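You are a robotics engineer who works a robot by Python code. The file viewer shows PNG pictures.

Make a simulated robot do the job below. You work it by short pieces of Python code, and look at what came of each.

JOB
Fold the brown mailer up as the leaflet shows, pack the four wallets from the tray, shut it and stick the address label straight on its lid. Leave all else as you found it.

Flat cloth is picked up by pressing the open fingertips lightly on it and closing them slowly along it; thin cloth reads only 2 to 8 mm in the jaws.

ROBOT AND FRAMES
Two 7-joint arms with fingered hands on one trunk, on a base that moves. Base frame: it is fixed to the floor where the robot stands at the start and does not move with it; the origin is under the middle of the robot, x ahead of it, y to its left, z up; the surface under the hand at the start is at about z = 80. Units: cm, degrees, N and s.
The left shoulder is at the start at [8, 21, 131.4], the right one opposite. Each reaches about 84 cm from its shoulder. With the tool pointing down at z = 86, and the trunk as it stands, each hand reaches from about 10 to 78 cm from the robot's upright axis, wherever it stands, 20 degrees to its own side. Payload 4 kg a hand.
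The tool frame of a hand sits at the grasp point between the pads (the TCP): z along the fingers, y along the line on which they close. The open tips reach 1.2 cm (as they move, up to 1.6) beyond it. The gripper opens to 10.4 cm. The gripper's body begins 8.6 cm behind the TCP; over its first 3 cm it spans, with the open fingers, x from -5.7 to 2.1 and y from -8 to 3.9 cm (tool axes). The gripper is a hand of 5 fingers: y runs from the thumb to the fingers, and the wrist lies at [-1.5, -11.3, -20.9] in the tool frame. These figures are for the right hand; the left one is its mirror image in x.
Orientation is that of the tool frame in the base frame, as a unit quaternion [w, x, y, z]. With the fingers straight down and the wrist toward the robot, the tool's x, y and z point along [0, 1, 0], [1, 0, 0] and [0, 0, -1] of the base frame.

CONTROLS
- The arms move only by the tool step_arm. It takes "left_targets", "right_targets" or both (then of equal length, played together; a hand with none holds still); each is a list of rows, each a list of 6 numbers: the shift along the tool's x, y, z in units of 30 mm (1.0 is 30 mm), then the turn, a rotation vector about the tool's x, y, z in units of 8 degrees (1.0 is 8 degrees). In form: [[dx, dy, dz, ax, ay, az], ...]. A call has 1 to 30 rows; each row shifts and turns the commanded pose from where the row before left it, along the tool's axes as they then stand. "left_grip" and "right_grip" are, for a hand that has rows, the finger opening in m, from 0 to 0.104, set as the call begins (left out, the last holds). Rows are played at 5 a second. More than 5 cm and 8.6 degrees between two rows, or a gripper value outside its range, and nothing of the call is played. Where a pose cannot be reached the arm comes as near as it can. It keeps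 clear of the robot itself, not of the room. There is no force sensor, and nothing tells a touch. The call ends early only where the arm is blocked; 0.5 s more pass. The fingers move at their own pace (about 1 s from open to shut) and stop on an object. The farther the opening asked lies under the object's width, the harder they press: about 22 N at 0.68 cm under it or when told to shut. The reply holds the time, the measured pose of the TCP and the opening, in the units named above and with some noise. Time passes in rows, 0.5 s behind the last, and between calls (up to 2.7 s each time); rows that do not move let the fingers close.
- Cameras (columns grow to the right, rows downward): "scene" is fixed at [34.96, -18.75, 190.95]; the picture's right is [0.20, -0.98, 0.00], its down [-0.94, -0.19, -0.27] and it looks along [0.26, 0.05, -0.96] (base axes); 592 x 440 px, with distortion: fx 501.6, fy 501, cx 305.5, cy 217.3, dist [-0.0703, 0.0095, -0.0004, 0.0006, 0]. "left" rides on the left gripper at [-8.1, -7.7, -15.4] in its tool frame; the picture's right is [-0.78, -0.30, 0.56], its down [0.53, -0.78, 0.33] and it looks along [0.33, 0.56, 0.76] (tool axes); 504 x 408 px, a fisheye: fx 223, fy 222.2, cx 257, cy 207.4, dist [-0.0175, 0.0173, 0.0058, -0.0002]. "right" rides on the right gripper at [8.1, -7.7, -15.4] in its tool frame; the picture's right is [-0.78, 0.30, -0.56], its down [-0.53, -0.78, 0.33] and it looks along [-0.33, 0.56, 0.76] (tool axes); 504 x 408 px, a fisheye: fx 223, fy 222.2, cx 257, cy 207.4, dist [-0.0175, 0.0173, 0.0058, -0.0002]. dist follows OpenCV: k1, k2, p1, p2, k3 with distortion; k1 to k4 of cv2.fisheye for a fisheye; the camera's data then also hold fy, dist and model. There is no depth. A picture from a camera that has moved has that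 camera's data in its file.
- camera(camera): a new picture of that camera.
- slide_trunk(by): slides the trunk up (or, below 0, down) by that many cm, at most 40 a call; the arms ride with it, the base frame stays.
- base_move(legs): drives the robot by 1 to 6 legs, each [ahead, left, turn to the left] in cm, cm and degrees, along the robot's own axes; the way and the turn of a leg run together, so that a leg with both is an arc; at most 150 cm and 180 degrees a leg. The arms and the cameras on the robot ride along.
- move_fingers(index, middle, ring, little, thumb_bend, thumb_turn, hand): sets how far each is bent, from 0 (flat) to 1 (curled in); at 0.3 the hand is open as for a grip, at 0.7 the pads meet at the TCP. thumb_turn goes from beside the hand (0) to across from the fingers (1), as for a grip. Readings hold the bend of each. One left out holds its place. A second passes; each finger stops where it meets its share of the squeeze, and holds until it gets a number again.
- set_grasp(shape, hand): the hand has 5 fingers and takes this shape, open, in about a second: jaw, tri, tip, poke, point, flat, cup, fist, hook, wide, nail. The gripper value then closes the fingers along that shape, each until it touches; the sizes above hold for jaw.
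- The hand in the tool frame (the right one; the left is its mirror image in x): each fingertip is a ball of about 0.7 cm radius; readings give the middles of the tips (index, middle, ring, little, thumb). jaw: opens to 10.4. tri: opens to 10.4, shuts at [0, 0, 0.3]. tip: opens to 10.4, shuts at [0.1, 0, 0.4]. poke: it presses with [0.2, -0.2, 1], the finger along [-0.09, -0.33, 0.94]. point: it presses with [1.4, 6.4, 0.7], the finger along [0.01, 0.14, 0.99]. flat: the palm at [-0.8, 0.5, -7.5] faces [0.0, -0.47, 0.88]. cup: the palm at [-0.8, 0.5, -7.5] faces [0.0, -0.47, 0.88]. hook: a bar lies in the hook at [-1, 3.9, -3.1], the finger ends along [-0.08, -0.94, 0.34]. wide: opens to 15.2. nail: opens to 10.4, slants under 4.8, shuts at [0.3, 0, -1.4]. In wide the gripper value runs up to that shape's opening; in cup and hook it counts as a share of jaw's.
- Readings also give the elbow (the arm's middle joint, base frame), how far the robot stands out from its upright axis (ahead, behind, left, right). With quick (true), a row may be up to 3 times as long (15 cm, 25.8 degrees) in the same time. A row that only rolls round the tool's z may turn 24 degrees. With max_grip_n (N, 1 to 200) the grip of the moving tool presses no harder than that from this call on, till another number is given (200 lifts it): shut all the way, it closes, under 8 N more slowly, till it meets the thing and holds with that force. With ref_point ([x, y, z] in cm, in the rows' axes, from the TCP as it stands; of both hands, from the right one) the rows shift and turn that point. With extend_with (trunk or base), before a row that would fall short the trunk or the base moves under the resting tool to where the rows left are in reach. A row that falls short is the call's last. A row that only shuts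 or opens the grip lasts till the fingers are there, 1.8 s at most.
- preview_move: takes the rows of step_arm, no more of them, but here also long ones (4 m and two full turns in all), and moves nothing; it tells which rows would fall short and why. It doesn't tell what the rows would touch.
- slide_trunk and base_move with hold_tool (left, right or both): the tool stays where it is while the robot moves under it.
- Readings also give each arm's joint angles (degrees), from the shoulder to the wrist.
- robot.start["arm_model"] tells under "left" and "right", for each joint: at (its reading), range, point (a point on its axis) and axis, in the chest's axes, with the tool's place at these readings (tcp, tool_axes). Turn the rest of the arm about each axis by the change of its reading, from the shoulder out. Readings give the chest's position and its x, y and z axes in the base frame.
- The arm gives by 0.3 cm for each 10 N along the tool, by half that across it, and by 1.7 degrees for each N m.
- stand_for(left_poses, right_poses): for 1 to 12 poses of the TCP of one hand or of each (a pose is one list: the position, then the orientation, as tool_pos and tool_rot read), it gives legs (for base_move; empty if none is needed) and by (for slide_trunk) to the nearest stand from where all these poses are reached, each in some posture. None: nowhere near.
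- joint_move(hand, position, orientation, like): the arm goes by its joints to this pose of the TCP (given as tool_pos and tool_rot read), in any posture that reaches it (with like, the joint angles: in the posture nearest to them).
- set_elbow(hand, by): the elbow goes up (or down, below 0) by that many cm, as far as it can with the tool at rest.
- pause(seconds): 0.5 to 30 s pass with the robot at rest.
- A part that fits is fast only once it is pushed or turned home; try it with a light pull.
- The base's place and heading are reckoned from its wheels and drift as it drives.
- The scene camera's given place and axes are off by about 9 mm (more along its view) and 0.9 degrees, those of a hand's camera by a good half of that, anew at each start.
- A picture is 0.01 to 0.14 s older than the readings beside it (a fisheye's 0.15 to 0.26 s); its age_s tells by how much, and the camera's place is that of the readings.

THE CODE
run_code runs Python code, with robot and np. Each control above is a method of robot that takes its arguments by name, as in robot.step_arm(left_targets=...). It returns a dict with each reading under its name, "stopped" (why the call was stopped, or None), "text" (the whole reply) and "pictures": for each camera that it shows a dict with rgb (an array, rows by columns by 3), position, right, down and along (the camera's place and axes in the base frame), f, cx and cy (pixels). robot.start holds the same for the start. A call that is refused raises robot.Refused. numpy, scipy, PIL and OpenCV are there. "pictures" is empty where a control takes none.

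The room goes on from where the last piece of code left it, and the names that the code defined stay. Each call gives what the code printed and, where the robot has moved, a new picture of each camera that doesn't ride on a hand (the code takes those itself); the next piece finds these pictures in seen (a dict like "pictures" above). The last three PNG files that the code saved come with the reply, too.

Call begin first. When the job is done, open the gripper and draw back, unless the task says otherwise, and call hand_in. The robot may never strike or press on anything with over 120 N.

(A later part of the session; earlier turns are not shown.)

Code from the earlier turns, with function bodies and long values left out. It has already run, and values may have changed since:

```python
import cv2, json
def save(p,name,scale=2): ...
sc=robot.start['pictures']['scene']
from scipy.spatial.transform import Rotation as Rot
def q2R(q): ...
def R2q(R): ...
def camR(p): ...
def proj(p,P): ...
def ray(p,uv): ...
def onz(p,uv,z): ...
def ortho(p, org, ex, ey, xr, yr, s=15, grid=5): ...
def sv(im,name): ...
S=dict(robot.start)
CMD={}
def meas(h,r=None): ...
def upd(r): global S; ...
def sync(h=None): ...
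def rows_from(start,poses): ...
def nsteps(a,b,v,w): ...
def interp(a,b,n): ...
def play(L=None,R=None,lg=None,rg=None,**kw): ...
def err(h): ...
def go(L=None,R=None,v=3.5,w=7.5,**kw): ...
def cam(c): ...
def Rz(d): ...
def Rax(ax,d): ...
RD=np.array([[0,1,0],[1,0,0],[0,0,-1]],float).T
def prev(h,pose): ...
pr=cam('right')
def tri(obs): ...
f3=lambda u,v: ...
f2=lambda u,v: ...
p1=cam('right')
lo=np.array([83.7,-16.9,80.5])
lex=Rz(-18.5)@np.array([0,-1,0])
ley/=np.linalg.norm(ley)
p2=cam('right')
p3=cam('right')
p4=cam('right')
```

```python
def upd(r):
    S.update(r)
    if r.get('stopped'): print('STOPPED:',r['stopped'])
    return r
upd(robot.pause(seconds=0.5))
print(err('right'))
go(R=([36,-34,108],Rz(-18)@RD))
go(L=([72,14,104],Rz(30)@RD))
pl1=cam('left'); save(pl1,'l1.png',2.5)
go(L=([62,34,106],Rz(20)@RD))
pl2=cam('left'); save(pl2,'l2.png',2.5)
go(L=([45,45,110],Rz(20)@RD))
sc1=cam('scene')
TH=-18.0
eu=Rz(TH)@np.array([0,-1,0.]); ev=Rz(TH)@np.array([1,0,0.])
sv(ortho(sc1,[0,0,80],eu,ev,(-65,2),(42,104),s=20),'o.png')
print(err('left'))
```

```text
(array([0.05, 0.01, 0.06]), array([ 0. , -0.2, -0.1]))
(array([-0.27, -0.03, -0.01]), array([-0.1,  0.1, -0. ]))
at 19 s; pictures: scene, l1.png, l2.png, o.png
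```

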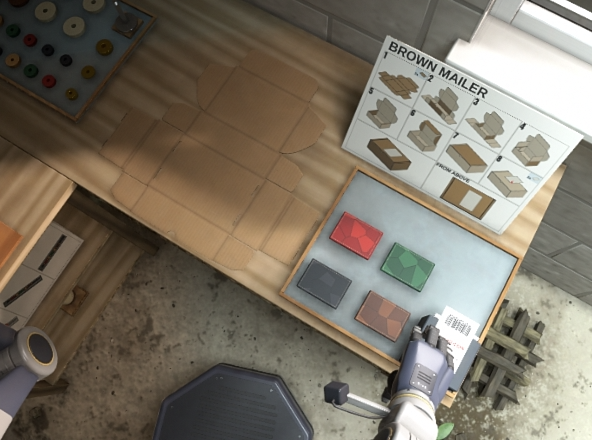

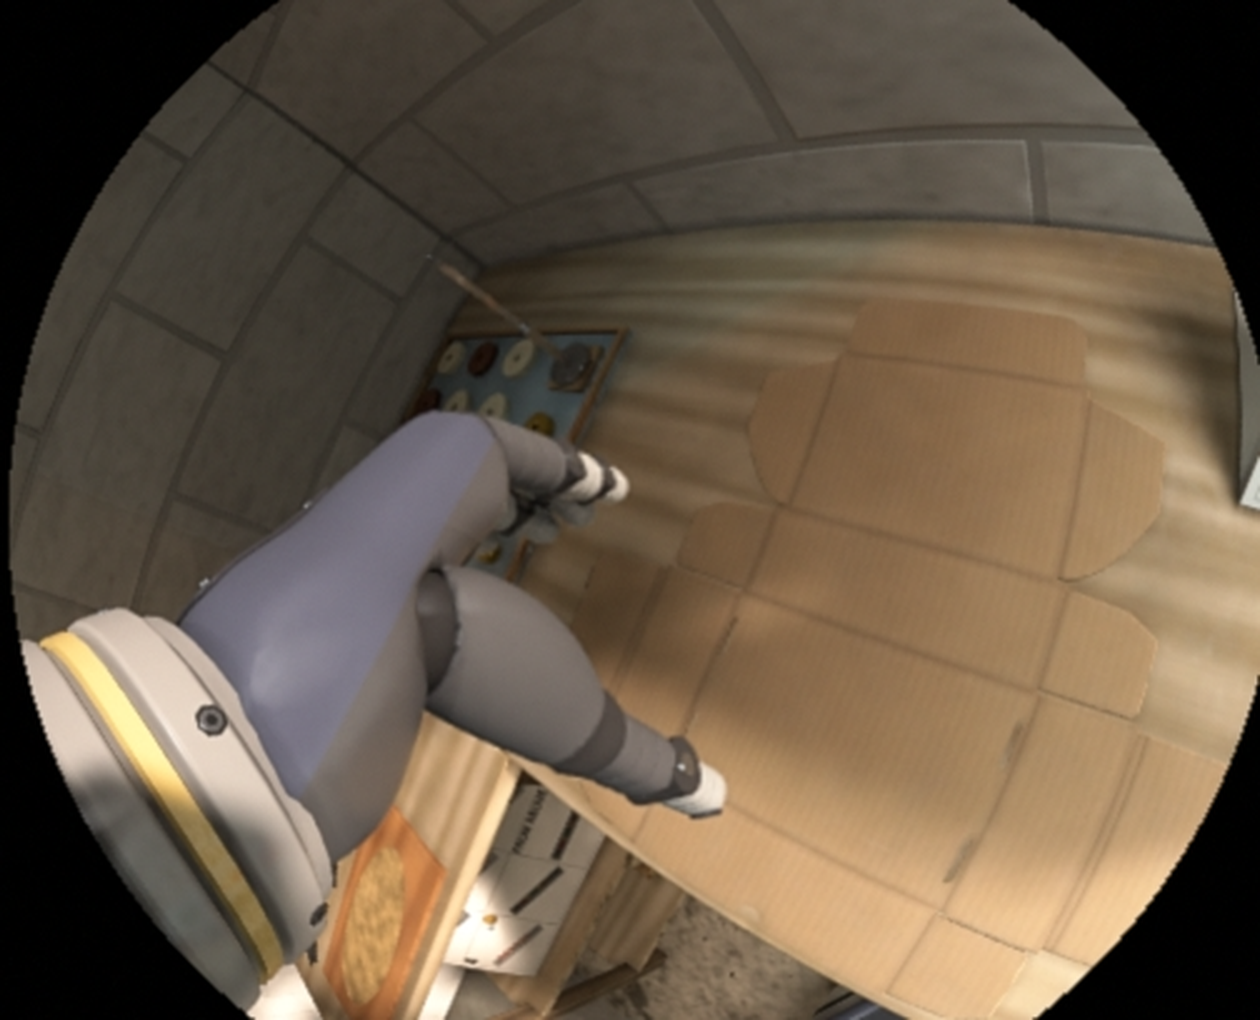

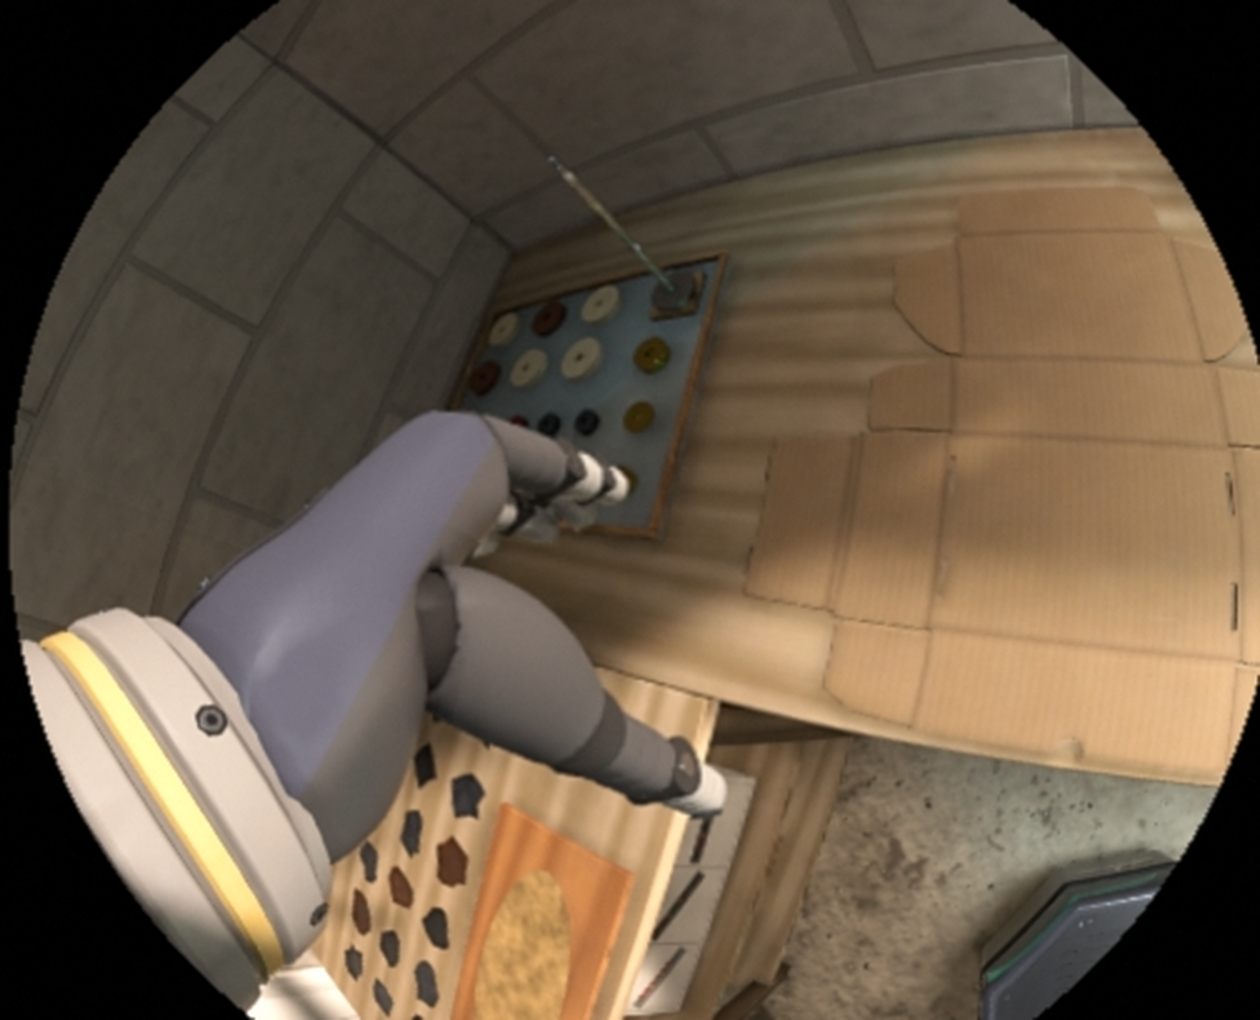

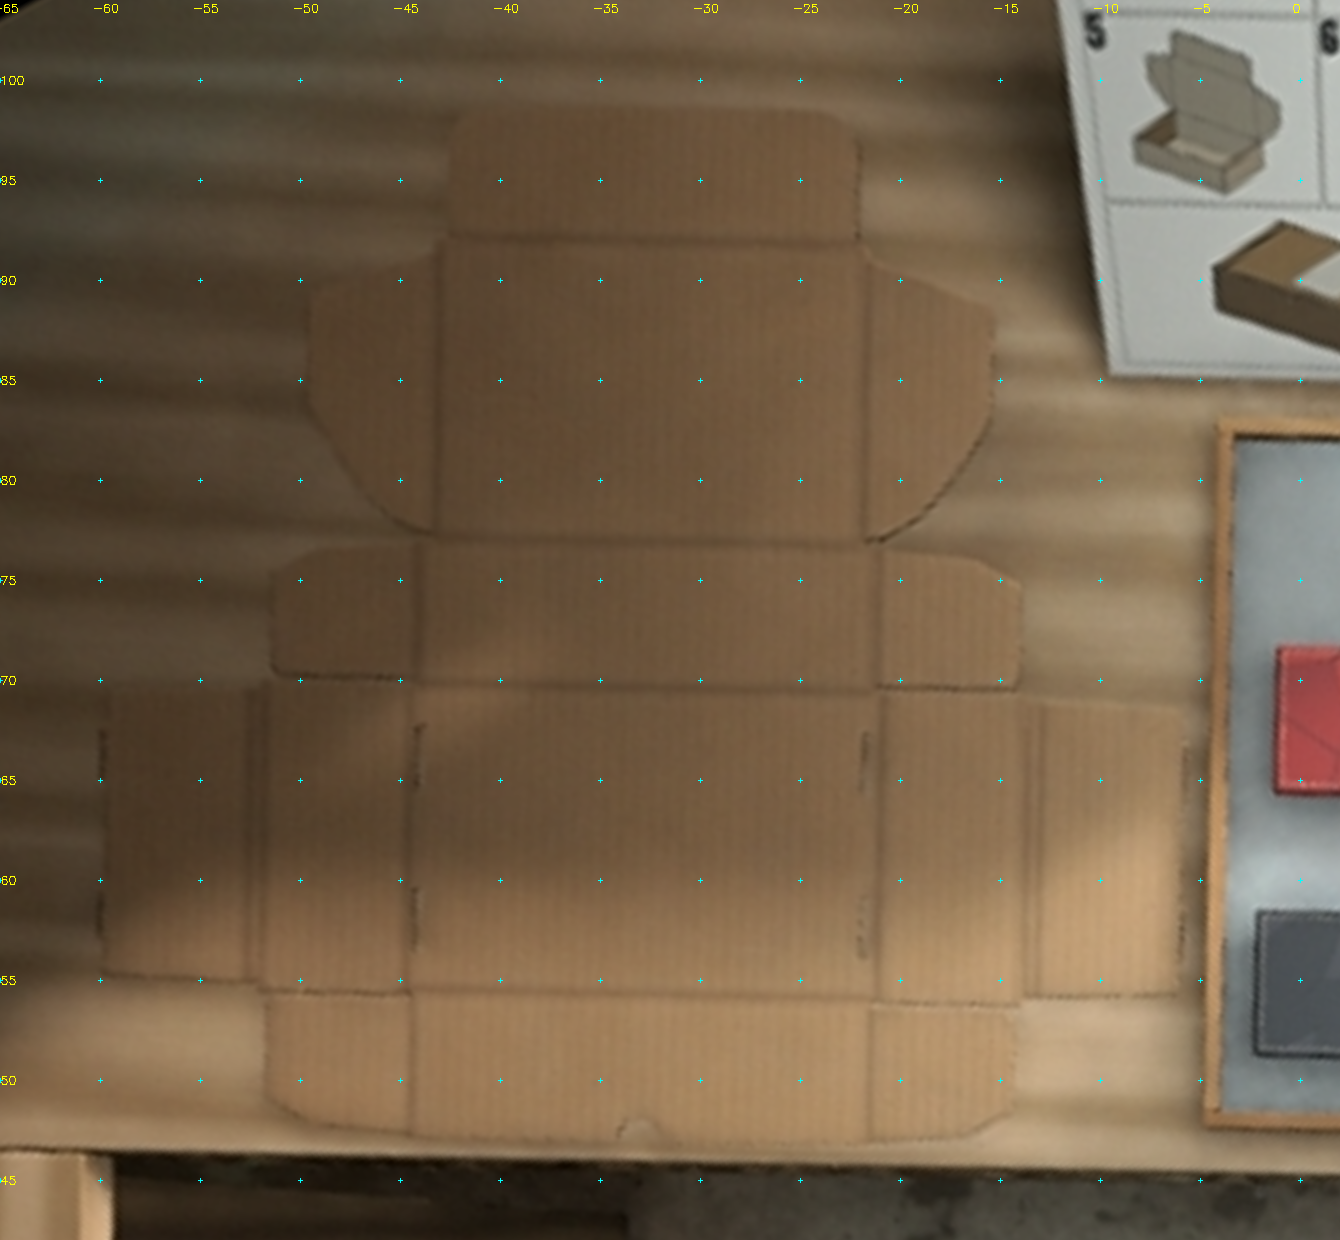

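```python
FT={}
for b in [0,0.1,0.2,0.3,0.4,0.5,0.6,0.7,0.8,0.9,1.0]:
    r=upd(robot.move_fingers(index=b,middle=b,ring=b,little=b,thumb_bend=0.0,thumb_turn=0.0,hand='right'))
    FT[b]=np.array(r['right_fingertips']); print(b,r['right_bend'],r['right_fingertips'])
for tt in [0,0.5,1.0]:
  for b in [0,0.15,0.3,0.5,0.7,1.0]:
    r=upd(robot.move_fingers(index=0,middle=0,ring=0,little=0,thumb_bend=b,thumb_turn=tt,hand='right'))
    print(tt,b,r['right_bend'][4:],r['right_fingertips'][4])
for sh in ['poke','point','flat','cup','fist','hook','wide','tri','tip','nail','jaw']:
    r=upd(robot.set_grasp(shape=sh,hand='right')); print(sh,r['right_bend'],r['right_fingertips'],r['right_grip_width'])
print(r['text'])
```

```text
0 [0.23, 0.03, 0.0, 0.0, 0.07, 0.6] [[0.9, 6.72, -0.15], [-1.1, 10.19, -1.58], [-3.35, 9.81, -2.44], [-5.29, 7.65, -3.59], [5.68, -7.51, -1.93]]
0.1 [0.16, 0.1, 0.1, 0.1, 0.04, 0.32] [[0.87, 7.68, -0.5], [-1.13, 9.13, -0.74], [-2.99, 8.71, -1.41], [-4.96, 7.07, -2.95], [8.87, -6.59, -4.91]]
0.2 [0.2, 0.2, 0.2, 0.2, 0.0, 0.08] [[0.84, 7.28, -0.4], [-0.98, 7.58, -0.04], [-2.95, 7.44, -0.47], [-4.67, 6.38, -2.37], [10.56, -4.84, -8.65]]
0.3 [0.3, 0.3, 0.3, 0.3, 0.0, 0.06] [[0.6, 5.93, 0.28], [-1.07, 5.91, 0.43], [-2.84, 6.06, 0.01], [-4.37, 5.57, -1.89], [10.73, -4.64, -9.01]]
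0.4 [0.38, 0.4, 0.4, 0.39, 0.0, 0.06] [[0.63, 4.77, 0.41], [-1.12, 4.6, 0.41], [-2.86, 4.67, -0.02], [-4.31, 4.66, -1.47], [10.73, -4.64, -9.01]]
0.5 [0.5, 0.5, 0.5, 0.4, 0.0, 0.06] [[0.55, 3.34, 0.41], [-1.13, 3.33, 0.45], [-2.85, 3.39, -0.01], [-4.53, 4.66, -1.42], [10.73, -4.64, -9.01]]
0.6 [0.59, 0.6, 0.6, 0.46, 0.0, 0.06] [[0.51, 1.93, 0.41], [-1.08, 1.95, 0.38], [-2.79, 2.06, -0.05], [-4.35, 3.86, -1.1], [10.62, -4.66, -8.96]]
0.7 [0.7, 0.7, 0.7, 0.54, 0.0, 0.06] [[0.65, 0.65, 0.45], [-1.07, 0.74, 0.33], [-2.71, 0.88, -0.01], [-4.17, 2.65, -0.91], [10.62, -4.66, -8.96]]
0.8 [0.77, 0.78, 0.78, 0.61, 0.0, 0.06] [[0.42, -0.69, -0.73], [-0.94, -0.96, -1.18], [-2.52, -1.08, -1.46], [-4.12, 1.68, -0.88], [10.62, -4.66, -8.96]]
0.9 [0.83, 0.88, 0.87, 0.68, 0.0, 0.06] [[0.33, -1.62, -2.09], [-1.01, -1.54, -3.5], [-2.41, -1.84, -3.58], [-4.04, 0.9, -0.96], [10.62, -4.66, -8.96]]
1.0 [0.9, 0.97, 0.96, 0.71, 0.0, 0.06] [[0.41, -1.77, -3.81], [-1.05, -1.19, -5.3], [-2.36, -1.68, -5.59], [-4.04, 0.21, -1.1], [10.62, -4.66, -8.96]]
0 0 [0.0, 0.06] [10.62, -4.66, -8.96]
0 0.15 [0.15, 0.06] [10.77, -3.94, -8.63]
0 0.3 [0.29, 0.01] [10.76, -2.81, -8.02]
0 0.5 [0.4, 0.1] [10.05, -0.48, -7.41]
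0 0.7 [0.33, 0.07] [9.58, 1.29, -6.99]
0 1.0 [0.95, 0.21] [6.06, 4.11, -5.4]
0.5 0 [0.34, 0.35] [7.9, -5.0, -2.76]
0.5 0.15 [0.22, 0.53] [7.15, -6.72, -2.72]
0.5 0.3 [0.3, 0.5] [7.05, -5.63, -2.05]
0.5 0.5 [0.32, 0.56] [7.06, -4.77, -1.76]
0.5 0.7 [0.32, 0.49] [6.39, -1.84, -1.03]
0.5 1.0 [0.94, 0.24] [4.15, 2.96, -2.68]
1.0 0 [0.23, 0.35] [7.89, -5.6, -2.92]
1.0 0.15 [0.22, 0.84] [2.6, -7.28, -0.63]
1.0 0.3 [0.3, 0.98] [-0.02, -6.07, 0.16]
1.0 0.5 [0.32, 1.0] [-0.19, -4.82, 0.41]
1.0 0.7 [0.32, 1.0] [-0.22, -1.91, 0.58]
1.0 1.0 [0.34, 0.93] [0.44, 1.18, -0.08]
poke [0.66, 0.92, 0.91, 0.92, 1.0, 0.94] [[0.25, 0.74, 0.49], [-0.9, -0.38, -4.5], [-2.47, -0.79, -4.9], [-3.88, -0.95, -5.48], [1.14, 0.04, -3.92]] 0.0
point [0.25, 0.96, 0.97, 0.96, 1.0, 0.58] [[1.45, 6.77, -0.19], [-0.91, -0.82, -5.18], [-2.5, -1.12, -5.81], [-3.7, -0.96, -6.15], [1.81, 3.28, -2.7]] 0.0
flat [0.01, 0.04, 0.09, 0.18, 0.33, 0.14] [[1.16, 9.53, -2.32], [-1.07, 10.06, -1.47], [-3.19, 8.81, -1.5], [-5.31, 6.49, -2.57], [4.27, 5.52, -4.72]] 9.59
cup [0.0, 0.0, 0.0, 0.0, 0.34, 0.21] [[1.88, 9.92, -2.81], [-1.06, 10.98, -2.4], [-3.72, 9.93, -2.5], [-6.42, 7.6, -3.91], [5.27, 4.39, -3.71]] 5.98
fist [0.97, 0.96, 0.98, 0.95, 0.91, 0.64] [[0.53, -0.64, -5.43], [-1.03, -0.8, -5.24], [-2.47, -1.0, -5.99], [-3.72, -1.02, -5.98], [2.11, 2.03, -1.96]] 0.02
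hook [0.59, 0.52, 0.54, 0.62, 0.75, 0.18] [[0.8, 3.32, -1.6], [-1.04, 3.82, -1.02], [-2.78, 3.45, -1.48], [-4.72, 2.51, -2.81], [4.66, 5.02, -4.23]] 3.99
wide [0.17, 0.19, 0.17, 0.02, 0.01, 0.8] [[0.59, 8.0, -1.3], [-1.14, 7.82, -0.95], [-2.82, 7.82, -1.47], [-4.61, 7.5, -3.35], [0.71, -7.82, -1.02]] 12.69
tri [0.29, 0.29, 0.92, 0.92, 0.28, 0.98] [[0.96, 6.01, 0.29], [-0.92, 6.13, 0.3], [-2.55, -0.71, -5.02], [-3.68, -0.91, -5.46], [0.06, -6.04, 0.05]] 10.36
tip [0.31, 0.92, 0.95, 0.95, 0.3, 0.97] [[-0.04, 5.68, 0.35], [-0.96, -0.41, -4.55], [-2.48, -0.7, -5.48], [-3.62, -0.91, -6.12], [-0.03, -5.97, 0.22]] 10.21
nail [0.31, 0.93, 0.95, 0.96, 0.3, 0.97] [[-0.04, 5.68, 0.35], [-0.84, -0.35, -4.71], [-2.48, -0.7, -5.48], [-3.57, -0.79, -6.07], [0.0, -6.03, 0.14]] 10.25
jaw [0.3, 0.32, 0.35, 0.42, 0.3, 0.97] [[0.6, 5.86, 0.3], [-1.08, 5.62, 0.43], [-2.71, 5.24, 0.17], [-4.22, 4.72, -1.48], [0.02, -6.03, 0.22]] 10.06
t: 67.5
left_tool_pos: [44.76, 44.96, 109.99]
left_tool_rot: [0.0, 0.574, 0.819, -0.001]
left_grip_width: 10.37
left_shape: jaw
left_bend: [0.3, 0.3, 0.3, 0.3, 0.3, 0.97]
left_fingertips: [[-0.64, 5.8, 0.38], [1.07, 5.86, 0.42], [2.8, 6.01, -0.03], [4.3, 5.73, -1.97], [-0.05, -5.88, 0.22]]
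left_joint angles: [29.6, 37.4, 13.3, 105.4, 5.8, -107.4, -19.4]
left_elbow: [22.63, 28.69, 106.12]
right_tool_pos: [36.08, -33.8, 107.82]
right_tool_rot: [0.001, 0.81, 0.587, 0.0]
right_grip_width: 10.06
right_shape: jaw
right_bend: [0.3, 0.32, 0.35, 0.42, 0.3, 0.97]
right_fingertips: [[0.6, 5.86, 0.3], [-1.08, 5.62, 0.43], [-2.71, 5.24, 0.17], [-4.22, 4.72, -1.48], [0.02, -6.03, 0.22]]
right_joint angles: [20.5, 16.2, 13.2, 133.7, 6.5, -113.5, -11.7]
right_elbow: [14.29, -23.04, 101.59]
trunk travel left (down, up): [-68.9, 15.1]
robot x, y, heading: [-0.18, 0.09, -0.1]
stands out: [51.8, 27.0, 51.8, 40.5]
chest position: [0.25, -0.02, 131.31]
chest axes: [[1.0, 0.0, -0.002], [0.0, 1.0, -0.0003], [0.002, 0.0003, 1.0]]
at 68 s; pictures: scene
```

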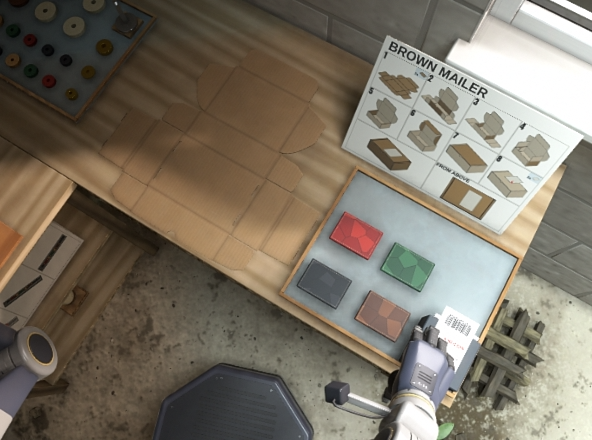

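```python
TH=-19.1
eu=Rz(TH)@np.array([0,-1,0.]); ev=Rz(TH)@np.array([1,0,0.]); ez=np.array([0,0,1.])
def bright(im,g=0.6): return (255*(im/255.)**g).astype(np.uint8)
a=ortho(sc1,[0,0,0],eu,ev,(-100,40),(-10,90),s=8,grid=10)
sv(bright(a),'f1.png')
a=ortho(pl2,[0,0,0],eu,ev,(-100,40),(-30,90),s=8,grid=10)
sv(bright(a),'f2.png')
a=ortho(pr,[0,0,0],eu,ev,(-100,40),(-30,110),s=8,grid=10)
sv(bright(a),'f3.png')
```

```text
at 68 s; pictures: f1.png, f2.png, f3.png
```

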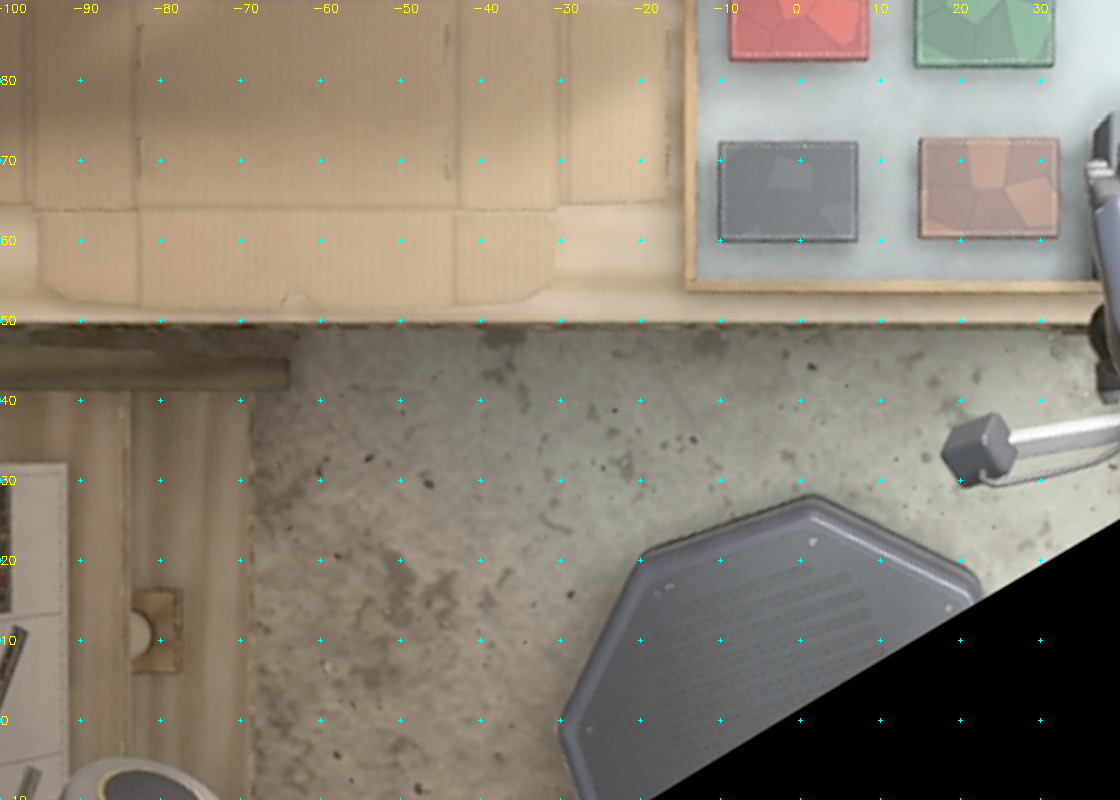

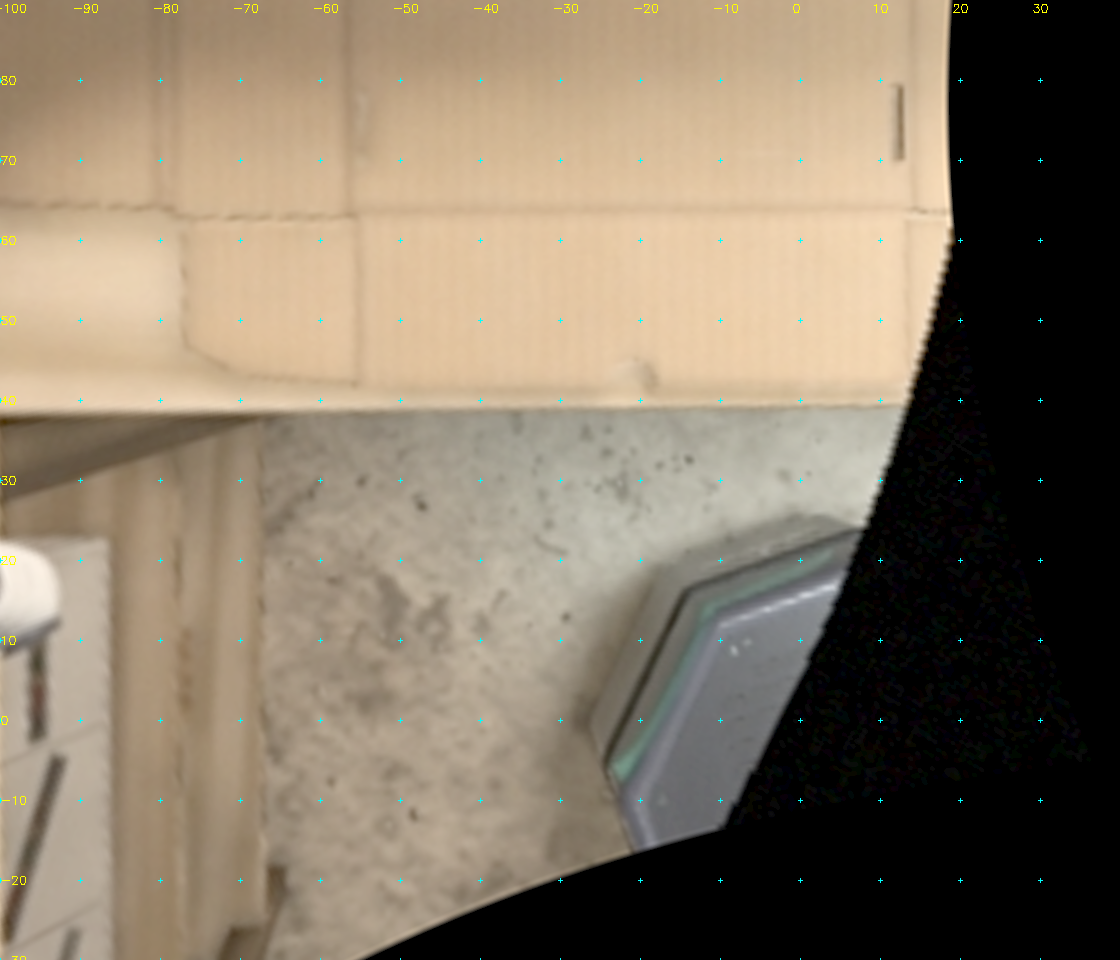

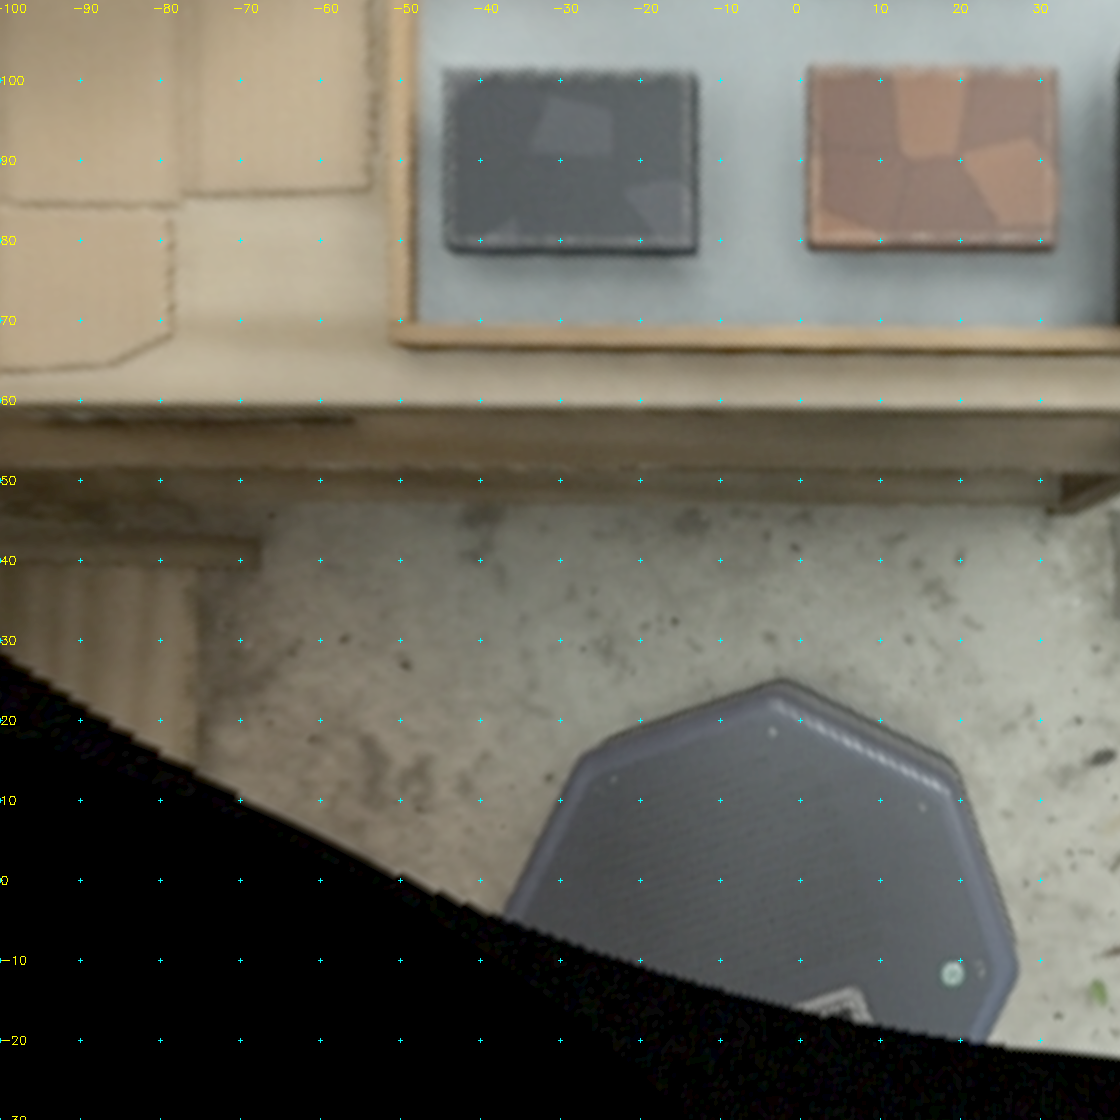

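```python
go(L=([38,28,110],RD),R=([38,-28,110],RD))
tgt=-28.5*eu+8*ev
print(tgt)
r=upd(robot.base_move(legs=[[0,0,TH]]))
print(r['robot x, y, heading'])
x,y,hd=r['robot x, y, heading']
d=Rz(-hd)@(tgt-np.array([x,y,0]))
r=upd(robot.base_move(legs=[[float(d[0]),float(d[1]),0]]))
print(r['text'])
sync()
```

```text
[16.88530142 24.3133008   0.        ]
[-0.08, 0.32, -20.1]
t: 73.5
left_tool_pos: [62.28, 36.8, 110.09]
left_tool_rot: [0.001, 0.819, 0.573, -0.001]
left_grip_width: 10.37
left_shape: jaw
left_bend: [0.3, 0.3, 0.3, 0.3, 0.3, 0.97]
left_fingertips: [[-0.64, 5.8, 0.38], [1.07, 5.86, 0.42], [2.8, 6.01, -0.03], [4.3, 5.73, -1.97], [-0.05, -5.88, 0.22]]
left_joint angles: [54.1, 26.3, -32.8, 133.7, 28.4, -115.6, 2.4]
left_elbow: [41.11, 48.25, 103.5]
right_tool_pos: [43.41, -15.76, 110.11]
right_tool_rot: [0.0, 0.819, 0.574, -0.001]
right_grip_width: 10.21
right_shape: jaw
right_bend: [0.3, 0.3, 0.3, 0.3, 0.3, 0.97]
right_fingertips: [[0.6, 5.86, 0.3], [-1.12, 5.95, 0.36], [-2.78, 5.88, 0.0], [-4.24, 5.68, -1.92], [0.0, -5.98, 0.22]]
right_joint angles: [51.3, 25.7, -29.2, 132.6, 27.3, -115.7, 0.0]
right_elbow: [20.29, -9.89, 103.21]
trunk travel left (down, up): [-68.8, 15.2]
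robot x, y, heading: [16.89, 23.73, -20.3]
stands out: [45.7, 27.0, 37.8, 37.0]
chest position: [17.44, 23.61, 131.44]
chest axes: [[0.9387, -0.3447, -0.002], [0.3447, 0.9387, -0.001], [0.0022, 0.0002, 1.0]]
at 74 s; pictures: scene
```

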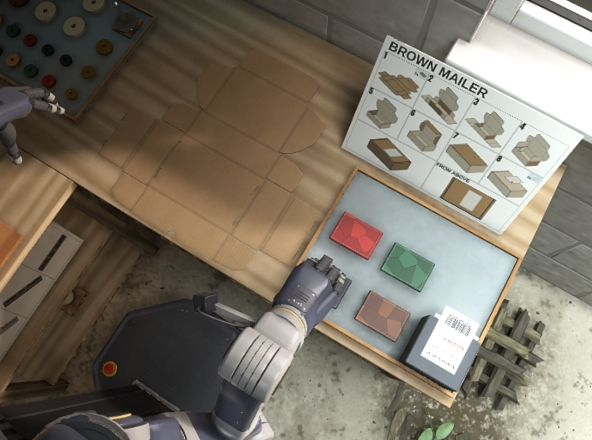

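```python
from scipy.optimize import least_squares
AM=robot.start['arm_model']
RT=np.array([eu,ev,ez]).T
def W(p): return RT@np.asarray(p,float)
def T(p): return np.asarray(p,float)@RT
D0=np.array([[-1,0,0],[0,1,0],[0,0,-1]],float).T   # fingers down, wrist toward robot, in table frame
X,Y,Z=np.eye(3)
def ori(yaw=0,pitch=0,roll=0):
    # yaw about z (left +); pitch>0 swings tool z forward; roll about the forward axis (after pitch)
    return Rax(Z,yaw)@Rax(Y,roll)@Rax(X,pitch)@D0
def PW(p,R): return (W(p),RT@R)
def cur(h): return T(CMD[h][0]),RT.T@CMD[h][1]
def meT(h):
    p,R=meas(h); return T(p),RT.T@R
def tips(h):
    p,R=meT(h); return p+np.array(S[h+'_fingertips'])@R.T
def fk(h,q,dz=0):
    m=AM[h]; Rm=np.eye(3); t=np.zeros(3); pts=[]
    for i in range(7):
        pt=np.array(m['point'][i]); pts.append(Rm@pt+t)
        Ri=Rax(m['axis'][i],q[i]-m['at'][i]); t=t+Rm@(pt-Ri@pt); Rm=Rm@Ri
    C=np.array(S['chest axes']).T; c=np.array(S['chest position'])+[0,0,dz]
    return c+C@(Rm@np.array(m['tcp'])+t),C@Rm@np.array(m['tool_axes']).T,np.array(pts)@C.T+c
def ik(h,p,R,q0=None,dz=0,margin=3):
    p,R=PW(p,R); m=AM[h]; rg=np.array(m['range']); q0=np.clip(np.array(S[h+'_joint angles'] if q0 is None else q0,float),rg[:,0]+margin+.1,rg[:,1]-margin-.1)
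    def f(q):
        a,b,_=fk(h,q,dz); return np.r_[a-p,Rot.from_matrix(b@R.T).as_rotvec()*30,(q-q0)*0.002]
    s=least_squares(f,q0,bounds=(rg[:,0]+margin,rg[:,1]-margin),max_nfev=60)
    return s.x,float(np.linalg.norm(s.fun[:6])),T(fk(h,s.x,dz)[2])
for h in ['left','right']:
    a,b,pts=fk(h,S[h+'_joint angles']); print(a,S[h+'_tool_pos'],pts[3],S[h+'_elbow'])
def mv(L=None,R=None,**kw):
    f=lambda P,h: None if P is None else PW(P[0],P[1] if P[1] is not None else cur(h)[1])
    return go(f(L,'left'),f(R,'right'),**kw)
def sh(h,d,**kw):
    p,R=cur(h); return mv(**{h[0].upper():(p+np.array(d,float),R)},**kw)
print(cur('left')[0],cur('right')[0],T(S['chest position']))
VIEWS=[]
def view(h):
    upd(robot.pause(seconds=0.5)); p=cam(h); VIEWS.append((h,p,meas(h))); return p
for P in [([-48,62,104],ori(0,0)),([-48,70,98],ori(0,20)),([-44,60,100],ori(-50,0)),([-42,76,102],ori(25,5)),([-50,54,96],ori(-30,25,0)),([-40,66,110],ori(-20,10,-15))]:
    print(ik('left',*P)[1]); mv(L=P); view('left'); print(err('left'))
mv(L=([-58,48,110],ori(0,15)))
for P in [([-18,62,104],ori(0,0)),([-18,70,98],ori(0,20)),([-22,60,100],ori(50,0)),([-24,76,102],ori(-25,5)),([-16,54,96],ori(30,25,0)),([-26,66,110],ori(20,10,15))]:
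    print(ik('right',*P)[1]); mv(R=P); view('right'); print(err('right'))
mv(R=([-2,48,108],ori(0,15)))
ims=[ortho(p,[0,0,80.2],eu,ev,(-65,2),(42,104),s=7) for h,p,_ in VIEWS]
sv(np.vstack([np.hstack(ims[i:i+3]) for i in (0,3)]),'a.png'); sv(np.vstack([np.hstack(ims[i:i+3]) for i in (6,9)]),'b.png')
```

```text
[ 61.98187246  36.80601492 110.32882946] [62.28, 36.8, 110.09] [ 41.09246647  48.17315008 103.76208139] [41.11, 48.25, 103.5]
[ 43.0893532  -15.67018819 110.26112691] [43.41, -15.76, 110.11] [ 20.1579423   -9.87954474 103.71102693] [20.29, -9.89, 103.21]
[-55.15325072  46.80979957 110.09      ] [  0.68786586  46.17718636 110.11      ] [-28.01692397   8.75429443 131.44      ]
0.0005854846657143996
(array([ 0.03, -0.07, -0.02]), array([-0.1, -0.1, -0.1]))
0.0006665585621716014
(array([-0.17, -0.06, -0.01]), array([ 0.2, -0.3, -0.1]))
0.0009592440862790154
(array([-0.11, -0.24,  0.14]), array([ 0.3, -0.4,  0.2]))
0.00144109064206663
(array([ 0.16, -0.17,  0.06]), array([-0.1, -0.4,  0. ]))
0.0027545757195217213
(array([ 0.51,  0.09, -0.09]), array([ 0. , -0.2,  0.2]))
0.0013800440593795455
(array([0.  , 0.2 , 0.33]), array([-0. , -0.3, -0. ]))
0.000876930213570158
(array([-0.06,  0.09,  0.25]), array([-0. , -0.2, -0. ]))
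0.0006942747278382148
(array([-0.22, -0.15,  0.09]), array([-0.2, -0.1,  0.1]))
0.001101811682808155
(array([-0.12,  0.05, -0.29]), array([-0., -0.,  0.]))
0.001526845874938012
(array([-0.08,  0.28, -0.16]), array([-0.3,  0.1, -0.1]))
0.003383193062751007
(array([-0.47,  0.18,  0.  ]), array([-0.1,  0.4, -0.1]))
0.006420190840276684
(array([-0.43,  0.04, -0.12]), array([0.1, 0.2, 0. ]))
at 107 s; pictures: scene, a.png, b.png
```

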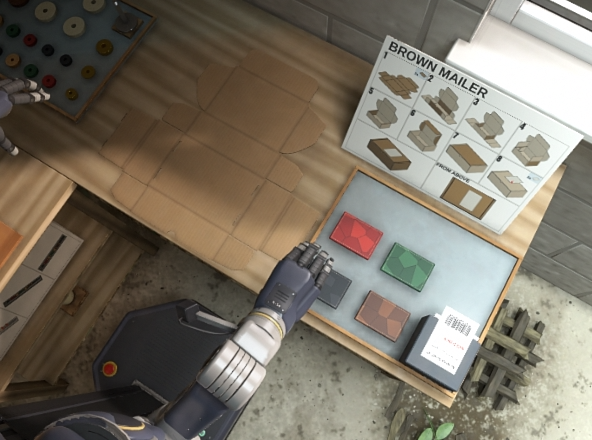

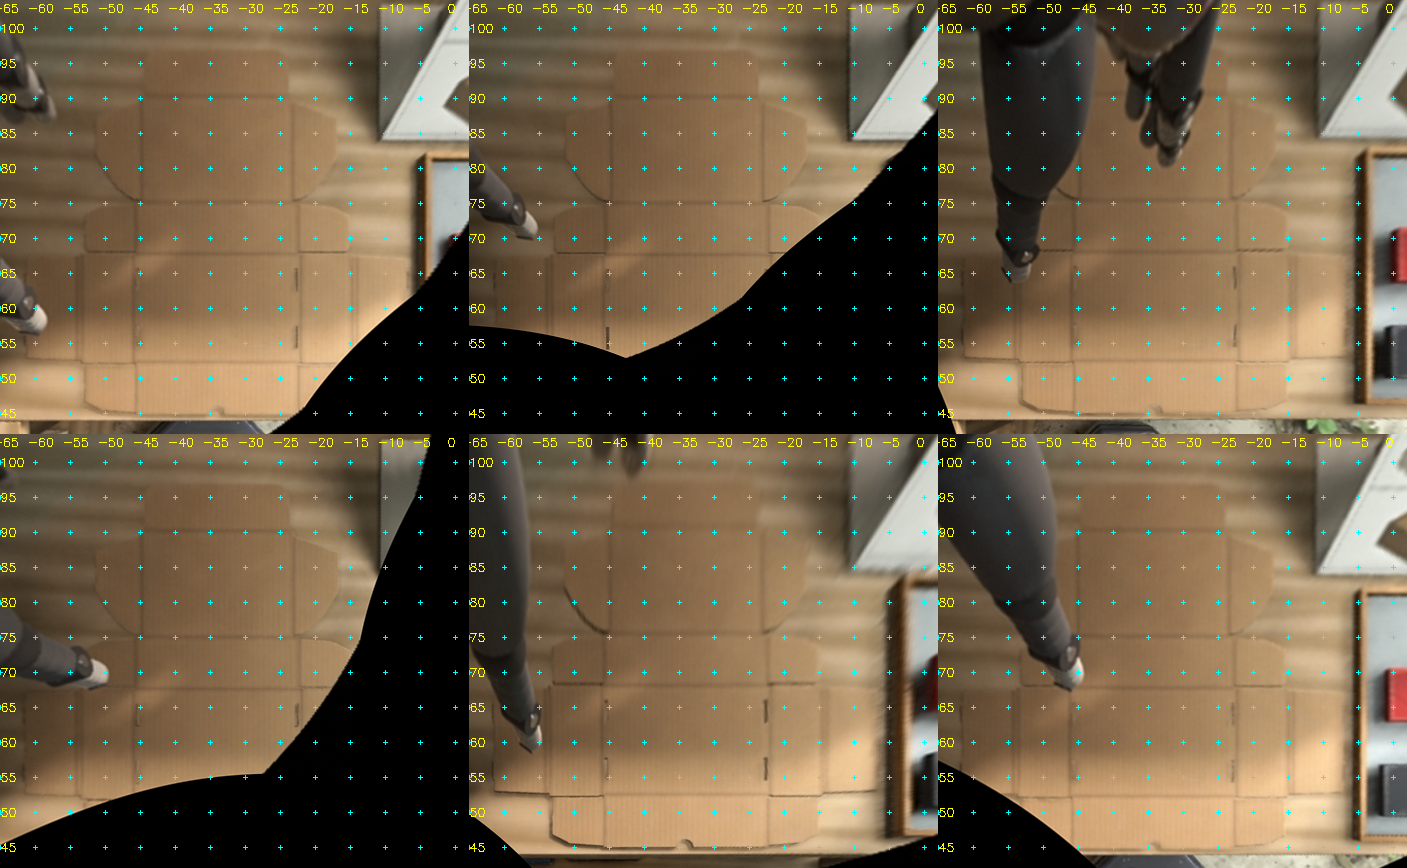

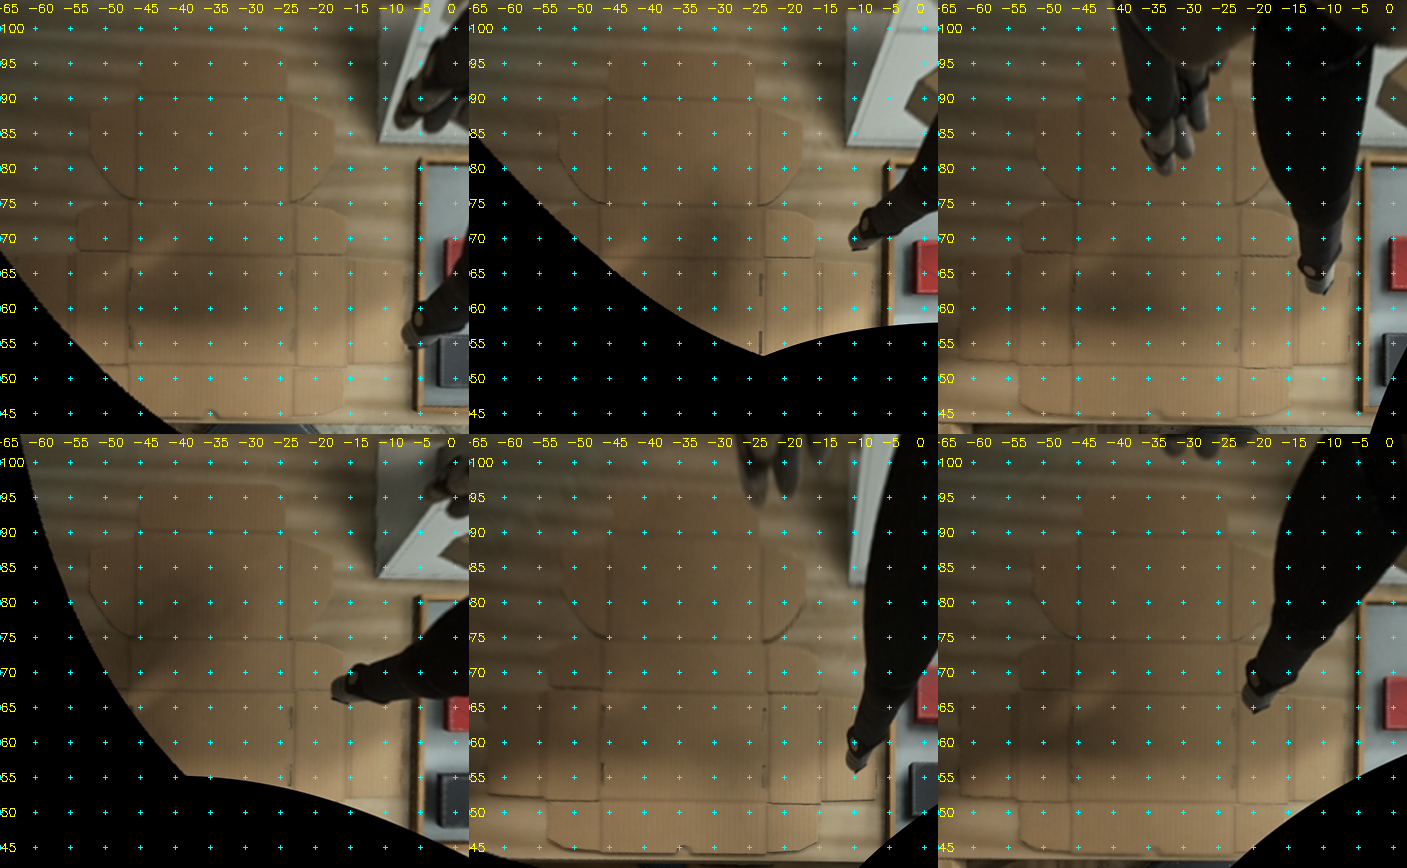

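```python
sc2=cam('scene')
XR=(-68,0);YR=(40,102);SS=16
def bp(p,z=80.2):
    im=ortho(p,[0,0,z],eu,ev,XR,YR,s=SS,grid=0).astype(np.float32).mean(2)
    l=np.log(im+8); return cv2.GaussianBlur(l,(0,0),2.0)-cv2.GaussianBlur(l,(0,0),7),im
def px(q): return np.array([(q[0]-XR[0])*SS,(YR[1]-q[1])*SS])
def unpx(a): return np.array([a[0]/SS+XR[0],YR[1]-a[1]/SS])
feats=[(-46,52.3),(-22.5,52.2),(-46,68),(-22.5,68),(-45.5,75.2),(-23.2,75),(-45,90),(-23.5,90),(-53.5,52.6),(-15,52.2),(-53.5,68),(-15,68)]
ref,_=bp(VIEWS[0][1])
allv=VIEWS+[('scene',sc2,None)]
OBS=[]
for i,(h,p,m) in enumerate(allv):
    b,im=bp(p); row=[]
    for j,q in enumerate(feats):
        c=np.round(px(q)).astype(int); w=36; s=44
        t=ref[c[1]-w:c[1]+w+1,c[0]-w:c[0]+w+1]
        sub=b[c[1]-w-s:c[1]+w+s+1,c[0]-w-s:c[0]+w+s+1]
        res=cv2.matchTemplate(sub,t,cv2.TM_CCOEFF_NORMED); _,mx,_,loc=cv2.minMaxLoc(res)
        a=c+np.array(loc)-s
        ok=mx>0.6 and im[a[1]-w:a[1]+w,a[0]-w:a[0]+w].min()>30
        row.append('%.2f%s'%(mx,'' if ok else 'x'))
        if ok:
            qq=unpx(a); OBS.append((i,j,proj(p,W([qq[0],qq[1],80.2]))))
    print(i,h,row)
def corr(p,x):
    # x: shift in camera axes (cm), rotation in camera axes (deg)
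    q=dict(p); Rc=camR(p).T; q['position']=p['position']+Rc@x[:3]
    Rn=Rc@Rot.from_rotvec(np.radians(x[3:6])).as_matrix(); q['right'],q['down'],q['along']=Rn.T
    return q
def unpack(x): return {'left':x[0:6],'right':x[6:12],'scene':x[12:18]},x[18],x[19:].reshape(-1,2)
def fun(x):
    C,z,F=unpack(x); cams=[corr(p,C[h]) for h,p,m in allv]; r=[]
    for i,j,uv in OBS: r+=list((proj(cams[i],W([F[j,0],F[j,1],z]))-uv)/0.7)
    r+=list(x[0:3]/0.35)+list(x[3:6]/0.35)+list(x[6:9]/0.35)+list(x[9:12]/0.35)+list(x[12:15]/2)+list(x[15:18]/1.5)
    return np.array(r)
x0=np.r_[np.zeros(18),80.2,np.array(feats).ravel()]
s=least_squares(fun,x0,loss='soft_l1')
CAL,zb,F=unpack(s.x)
print({k:np.round(v,2) for k,v in CAL.items()},zb); print(np.round(F,2))
rr=s.fun[:2*len(OBS)].reshape(-1,2)*0.7
for i in range(len(allv)): print(i,np.round(np.sqrt(np.mean([rr[k]@rr[k] for k,o in enumerate(OBS) if o[0]==i] or [0])),2),end='; ')
print(np.sqrt(np.diag(np.linalg.inv(s.jac.T@s.jac)))[:21].round(2))
```

```text
0 left ['1.00', '1.00', '1.00', '1.00', '1.00', '1.00', '1.00', '1.00', '1.00', '1.00x', '1.00', '1.00']
1 left ['0.23x', '0.00x', '0.96', '0.28x', '0.94', '0.96', '0.93', '0.95', '1.00x', '0.00x', '0.93', '0.50x']
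2 left ['0.97', '0.88', '0.93', '0.95', '0.91', '0.93', '0.35x', '0.90', '0.89', '0.22x', '0.47x', '0.90']
3 left ['0.38x', '0.15x', '0.81', '0.89', '0.83', '0.89', '0.90', '0.90', '0.32x', '0.22x', '0.30x', '0.27x']
4 left ['0.82', '0.73', '0.87', '0.80', '0.83', '0.84', '0.80', '0.75', '0.77', '0.12x', '0.76', '0.88']
5 left ['0.97', '0.92', '0.35x', '0.97', '0.29x', '0.94', '0.88', '0.93', '0.19x', '0.13x', '0.96', '0.97']
6 right ['0.54x', '0.89', '0.95', '0.96', '0.96', '0.91', '0.89', '0.91', '0.13x', '0.18x', '0.95', '0.96']
7 right ['0.00x', '0.31x', '0.19x', '0.96', '0.95', '0.91', '0.87', '0.93', '0.00x', '0.72x', '0.54x', '0.96']
8 right ['0.89', '0.79', '0.90', '0.94', '0.93', '0.91', '0.81', '0.51x', '0.90', '0.18x', '0.92', '0.64']
9 right ['0.26x', '0.36x', '0.47x', '0.79', '0.90x', '0.85', '0.87', '0.93', '0.21x', '0.07x', '0.23x', '0.39x']
10 right ['0.76', '0.73', '0.83', '0.85', '0.87', '0.75', '0.68', '0.81', '0.77', '0.11x', '0.85', '0.85']
11 right ['0.94', '0.89', '0.91', '0.44x', '0.93', '0.86', '0.84', '0.90', '0.88', '0.43x', '0.94', '0.32x']
12 scene ['0.93', '0.84', '0.94', '0.95', '0.91', '0.89', '0.87', '0.71', '0.90', '0.14x', '0.93', '0.88']
{'left': array([0.29, 0.06, 0.54, 0.09, 0.13, 0.01]), 'right': array([-0.12, -0.2 ,  1.09,  0.02,  0.31, -0.86]), 'scene': array([ 0.01,  0.46, -0.56, -0.27, -0.25,  0.14])} 80.03034154574361
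[[-45.84  52.53]
 [-22.53  52.39]
 [-45.81  68.1 ]
 [-22.51  68.06]
 [-45.31  75.23]
 [-23.15  75.  ]
 [-44.78  89.86]
 [-23.44  89.92]
 [-53.3   52.83]
 [-13.76  56.21]
 [-53.24  68.1 ]
 [-15.12  68.06]]
0 0.39; 1 0.36; 2 0.38; 3 0.36; 4 0.63; 5 0.21; 6 0.59; 7 0.22; 8 3.25; 9 0.45; 10 0.62; 11 0.36; 12 0.2; Traceback (most recent call last):
  File "code11", line 43, in <module>
    print(np.sqrt(np.diag(np.linalg.inv(s.jac.T@s.jac)))[:21].round(2))
                          ~~~~~~~~~~~~~^^^^^^^^^^^^^^^
numpy.linalg.LinAlgError: Singular matrix
at 107 s; pictures: none, as the robot has not moved
```

```python
OBS=[o for k,o in enumerate(OBS) if np.linalg.norm(rr[k])<1.5]
s=least_squares(fun,s.x,loss='soft_l1')
CAL,zb,F=unpack(s.x)
print({k:np.round(v,2) for k,v in CAL.items()},zb); print(np.round(F,2))
print(np.sqrt(np.diag(np.linalg.pinv(s.jac.T@s.jac)))[:21].round(2))
def cam(c):
    r=robot.camera(camera=c); upd(r); return corr(r['pictures'][c],CAL[c])
def oT(p,z,xr,yr,s=20,grid=5): return ortho(p,[0,0,z],eu,ev,xr,yr,s=s,grid=grid)
def pin(p,look,up=(0,0,1),fov=40,n=(900,700)):
    # virtual pinhole view aimed at table-frame point look
    a=W(look)-p['position']; a/=np.linalg.norm(a); r=np.cross(a,W(up)); r/=np.linalg.norm(r); d=np.cross(a,r)
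    f=n[0]/2/np.tan(np.radians(fov/2)); U,V=np.meshgrid(np.arange(n[0])-n[0]/2,np.arange(n[1])-n[1]/2)
    P=p['position']+a+U[...,None]/f*r+V[...,None]/f*d
    uv=proj(p,P).astype(np.float32)
    q=dict(position=p['position'],right=r,down=d,along=a,f=f,fy=f,cx=n[0]/2,cy=n[1]/2,dist=np.zeros(5),model='radial')
    q['rgb']=cv2.remap(p['rgb'],uv[...,0],uv[...,1],cv2.INTER_CUBIC); return q
sv(oT(corr(VIEWS[4][1],CAL['left']),zb,(-66,-2),(41,100),s=22),'o.png')
upd(robot.set_grasp(shape='nail',hand='right')); upd(robot.pause(seconds=1))
mv(R=([-22,56,104],ori(0,0)),L=([-50,56,96],ori(-20,20,0)),rg=0.04)
upd(robot.pause(seconds=1))
print(S['right_fingertips'],S['right_bend'],S['right_grip_width'])
p=cam('left'); save(p,'a.png',2)
```

```text
{'left': array([ 0.27,  0.06,  0.54,  0.09,  0.13, -0.01]), 'right': array([-0.1 , -0.22,  1.11,  0.04,  0.29, -0.87]), 'scene': array([ 0.08,  0.39, -0.6 , -0.3 , -0.27,  0.12])} 80.0504643056749
[[ -45.84   52.54]
 [ -22.53   52.41]
 [ -45.81   68.1 ]
 [ -22.51   68.08]
 [ -45.31   75.24]
 [ -23.15   75.02]
 [ -44.78   89.87]
 [ -23.45   89.94]
 [ -53.3    52.84]
 [ 388.8  -778.22]
 [ -53.24   68.11]
 [ -15.09   68.1 ]]
code12:6: RuntimeWarning: invalid value encountered in sqrt
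  print(np.sqrt(np.diag(np.linalg.pinv(s.jac.T@s.jac)))[:21].round(2))
[0.13 0.12 0.09 0.13 0.16 0.12 0.14 0.14 0.09 0.14 0.16 0.12 1.13 1.14
 0.62 0.54 0.54 0.18 0.09 0.07 0.07]
[[0.16, 2.68, -1.4], [-0.92, -0.41, -4.75], [-2.53, -0.65, -5.51], [-3.69, -0.83, -6.14], [0.07, -2.77, -1.45]] [0.64, 0.93, 0.95, 0.96, 0.43, 1.0] 4.08
at 112 s; pictures: scene, o.png, a.png
```

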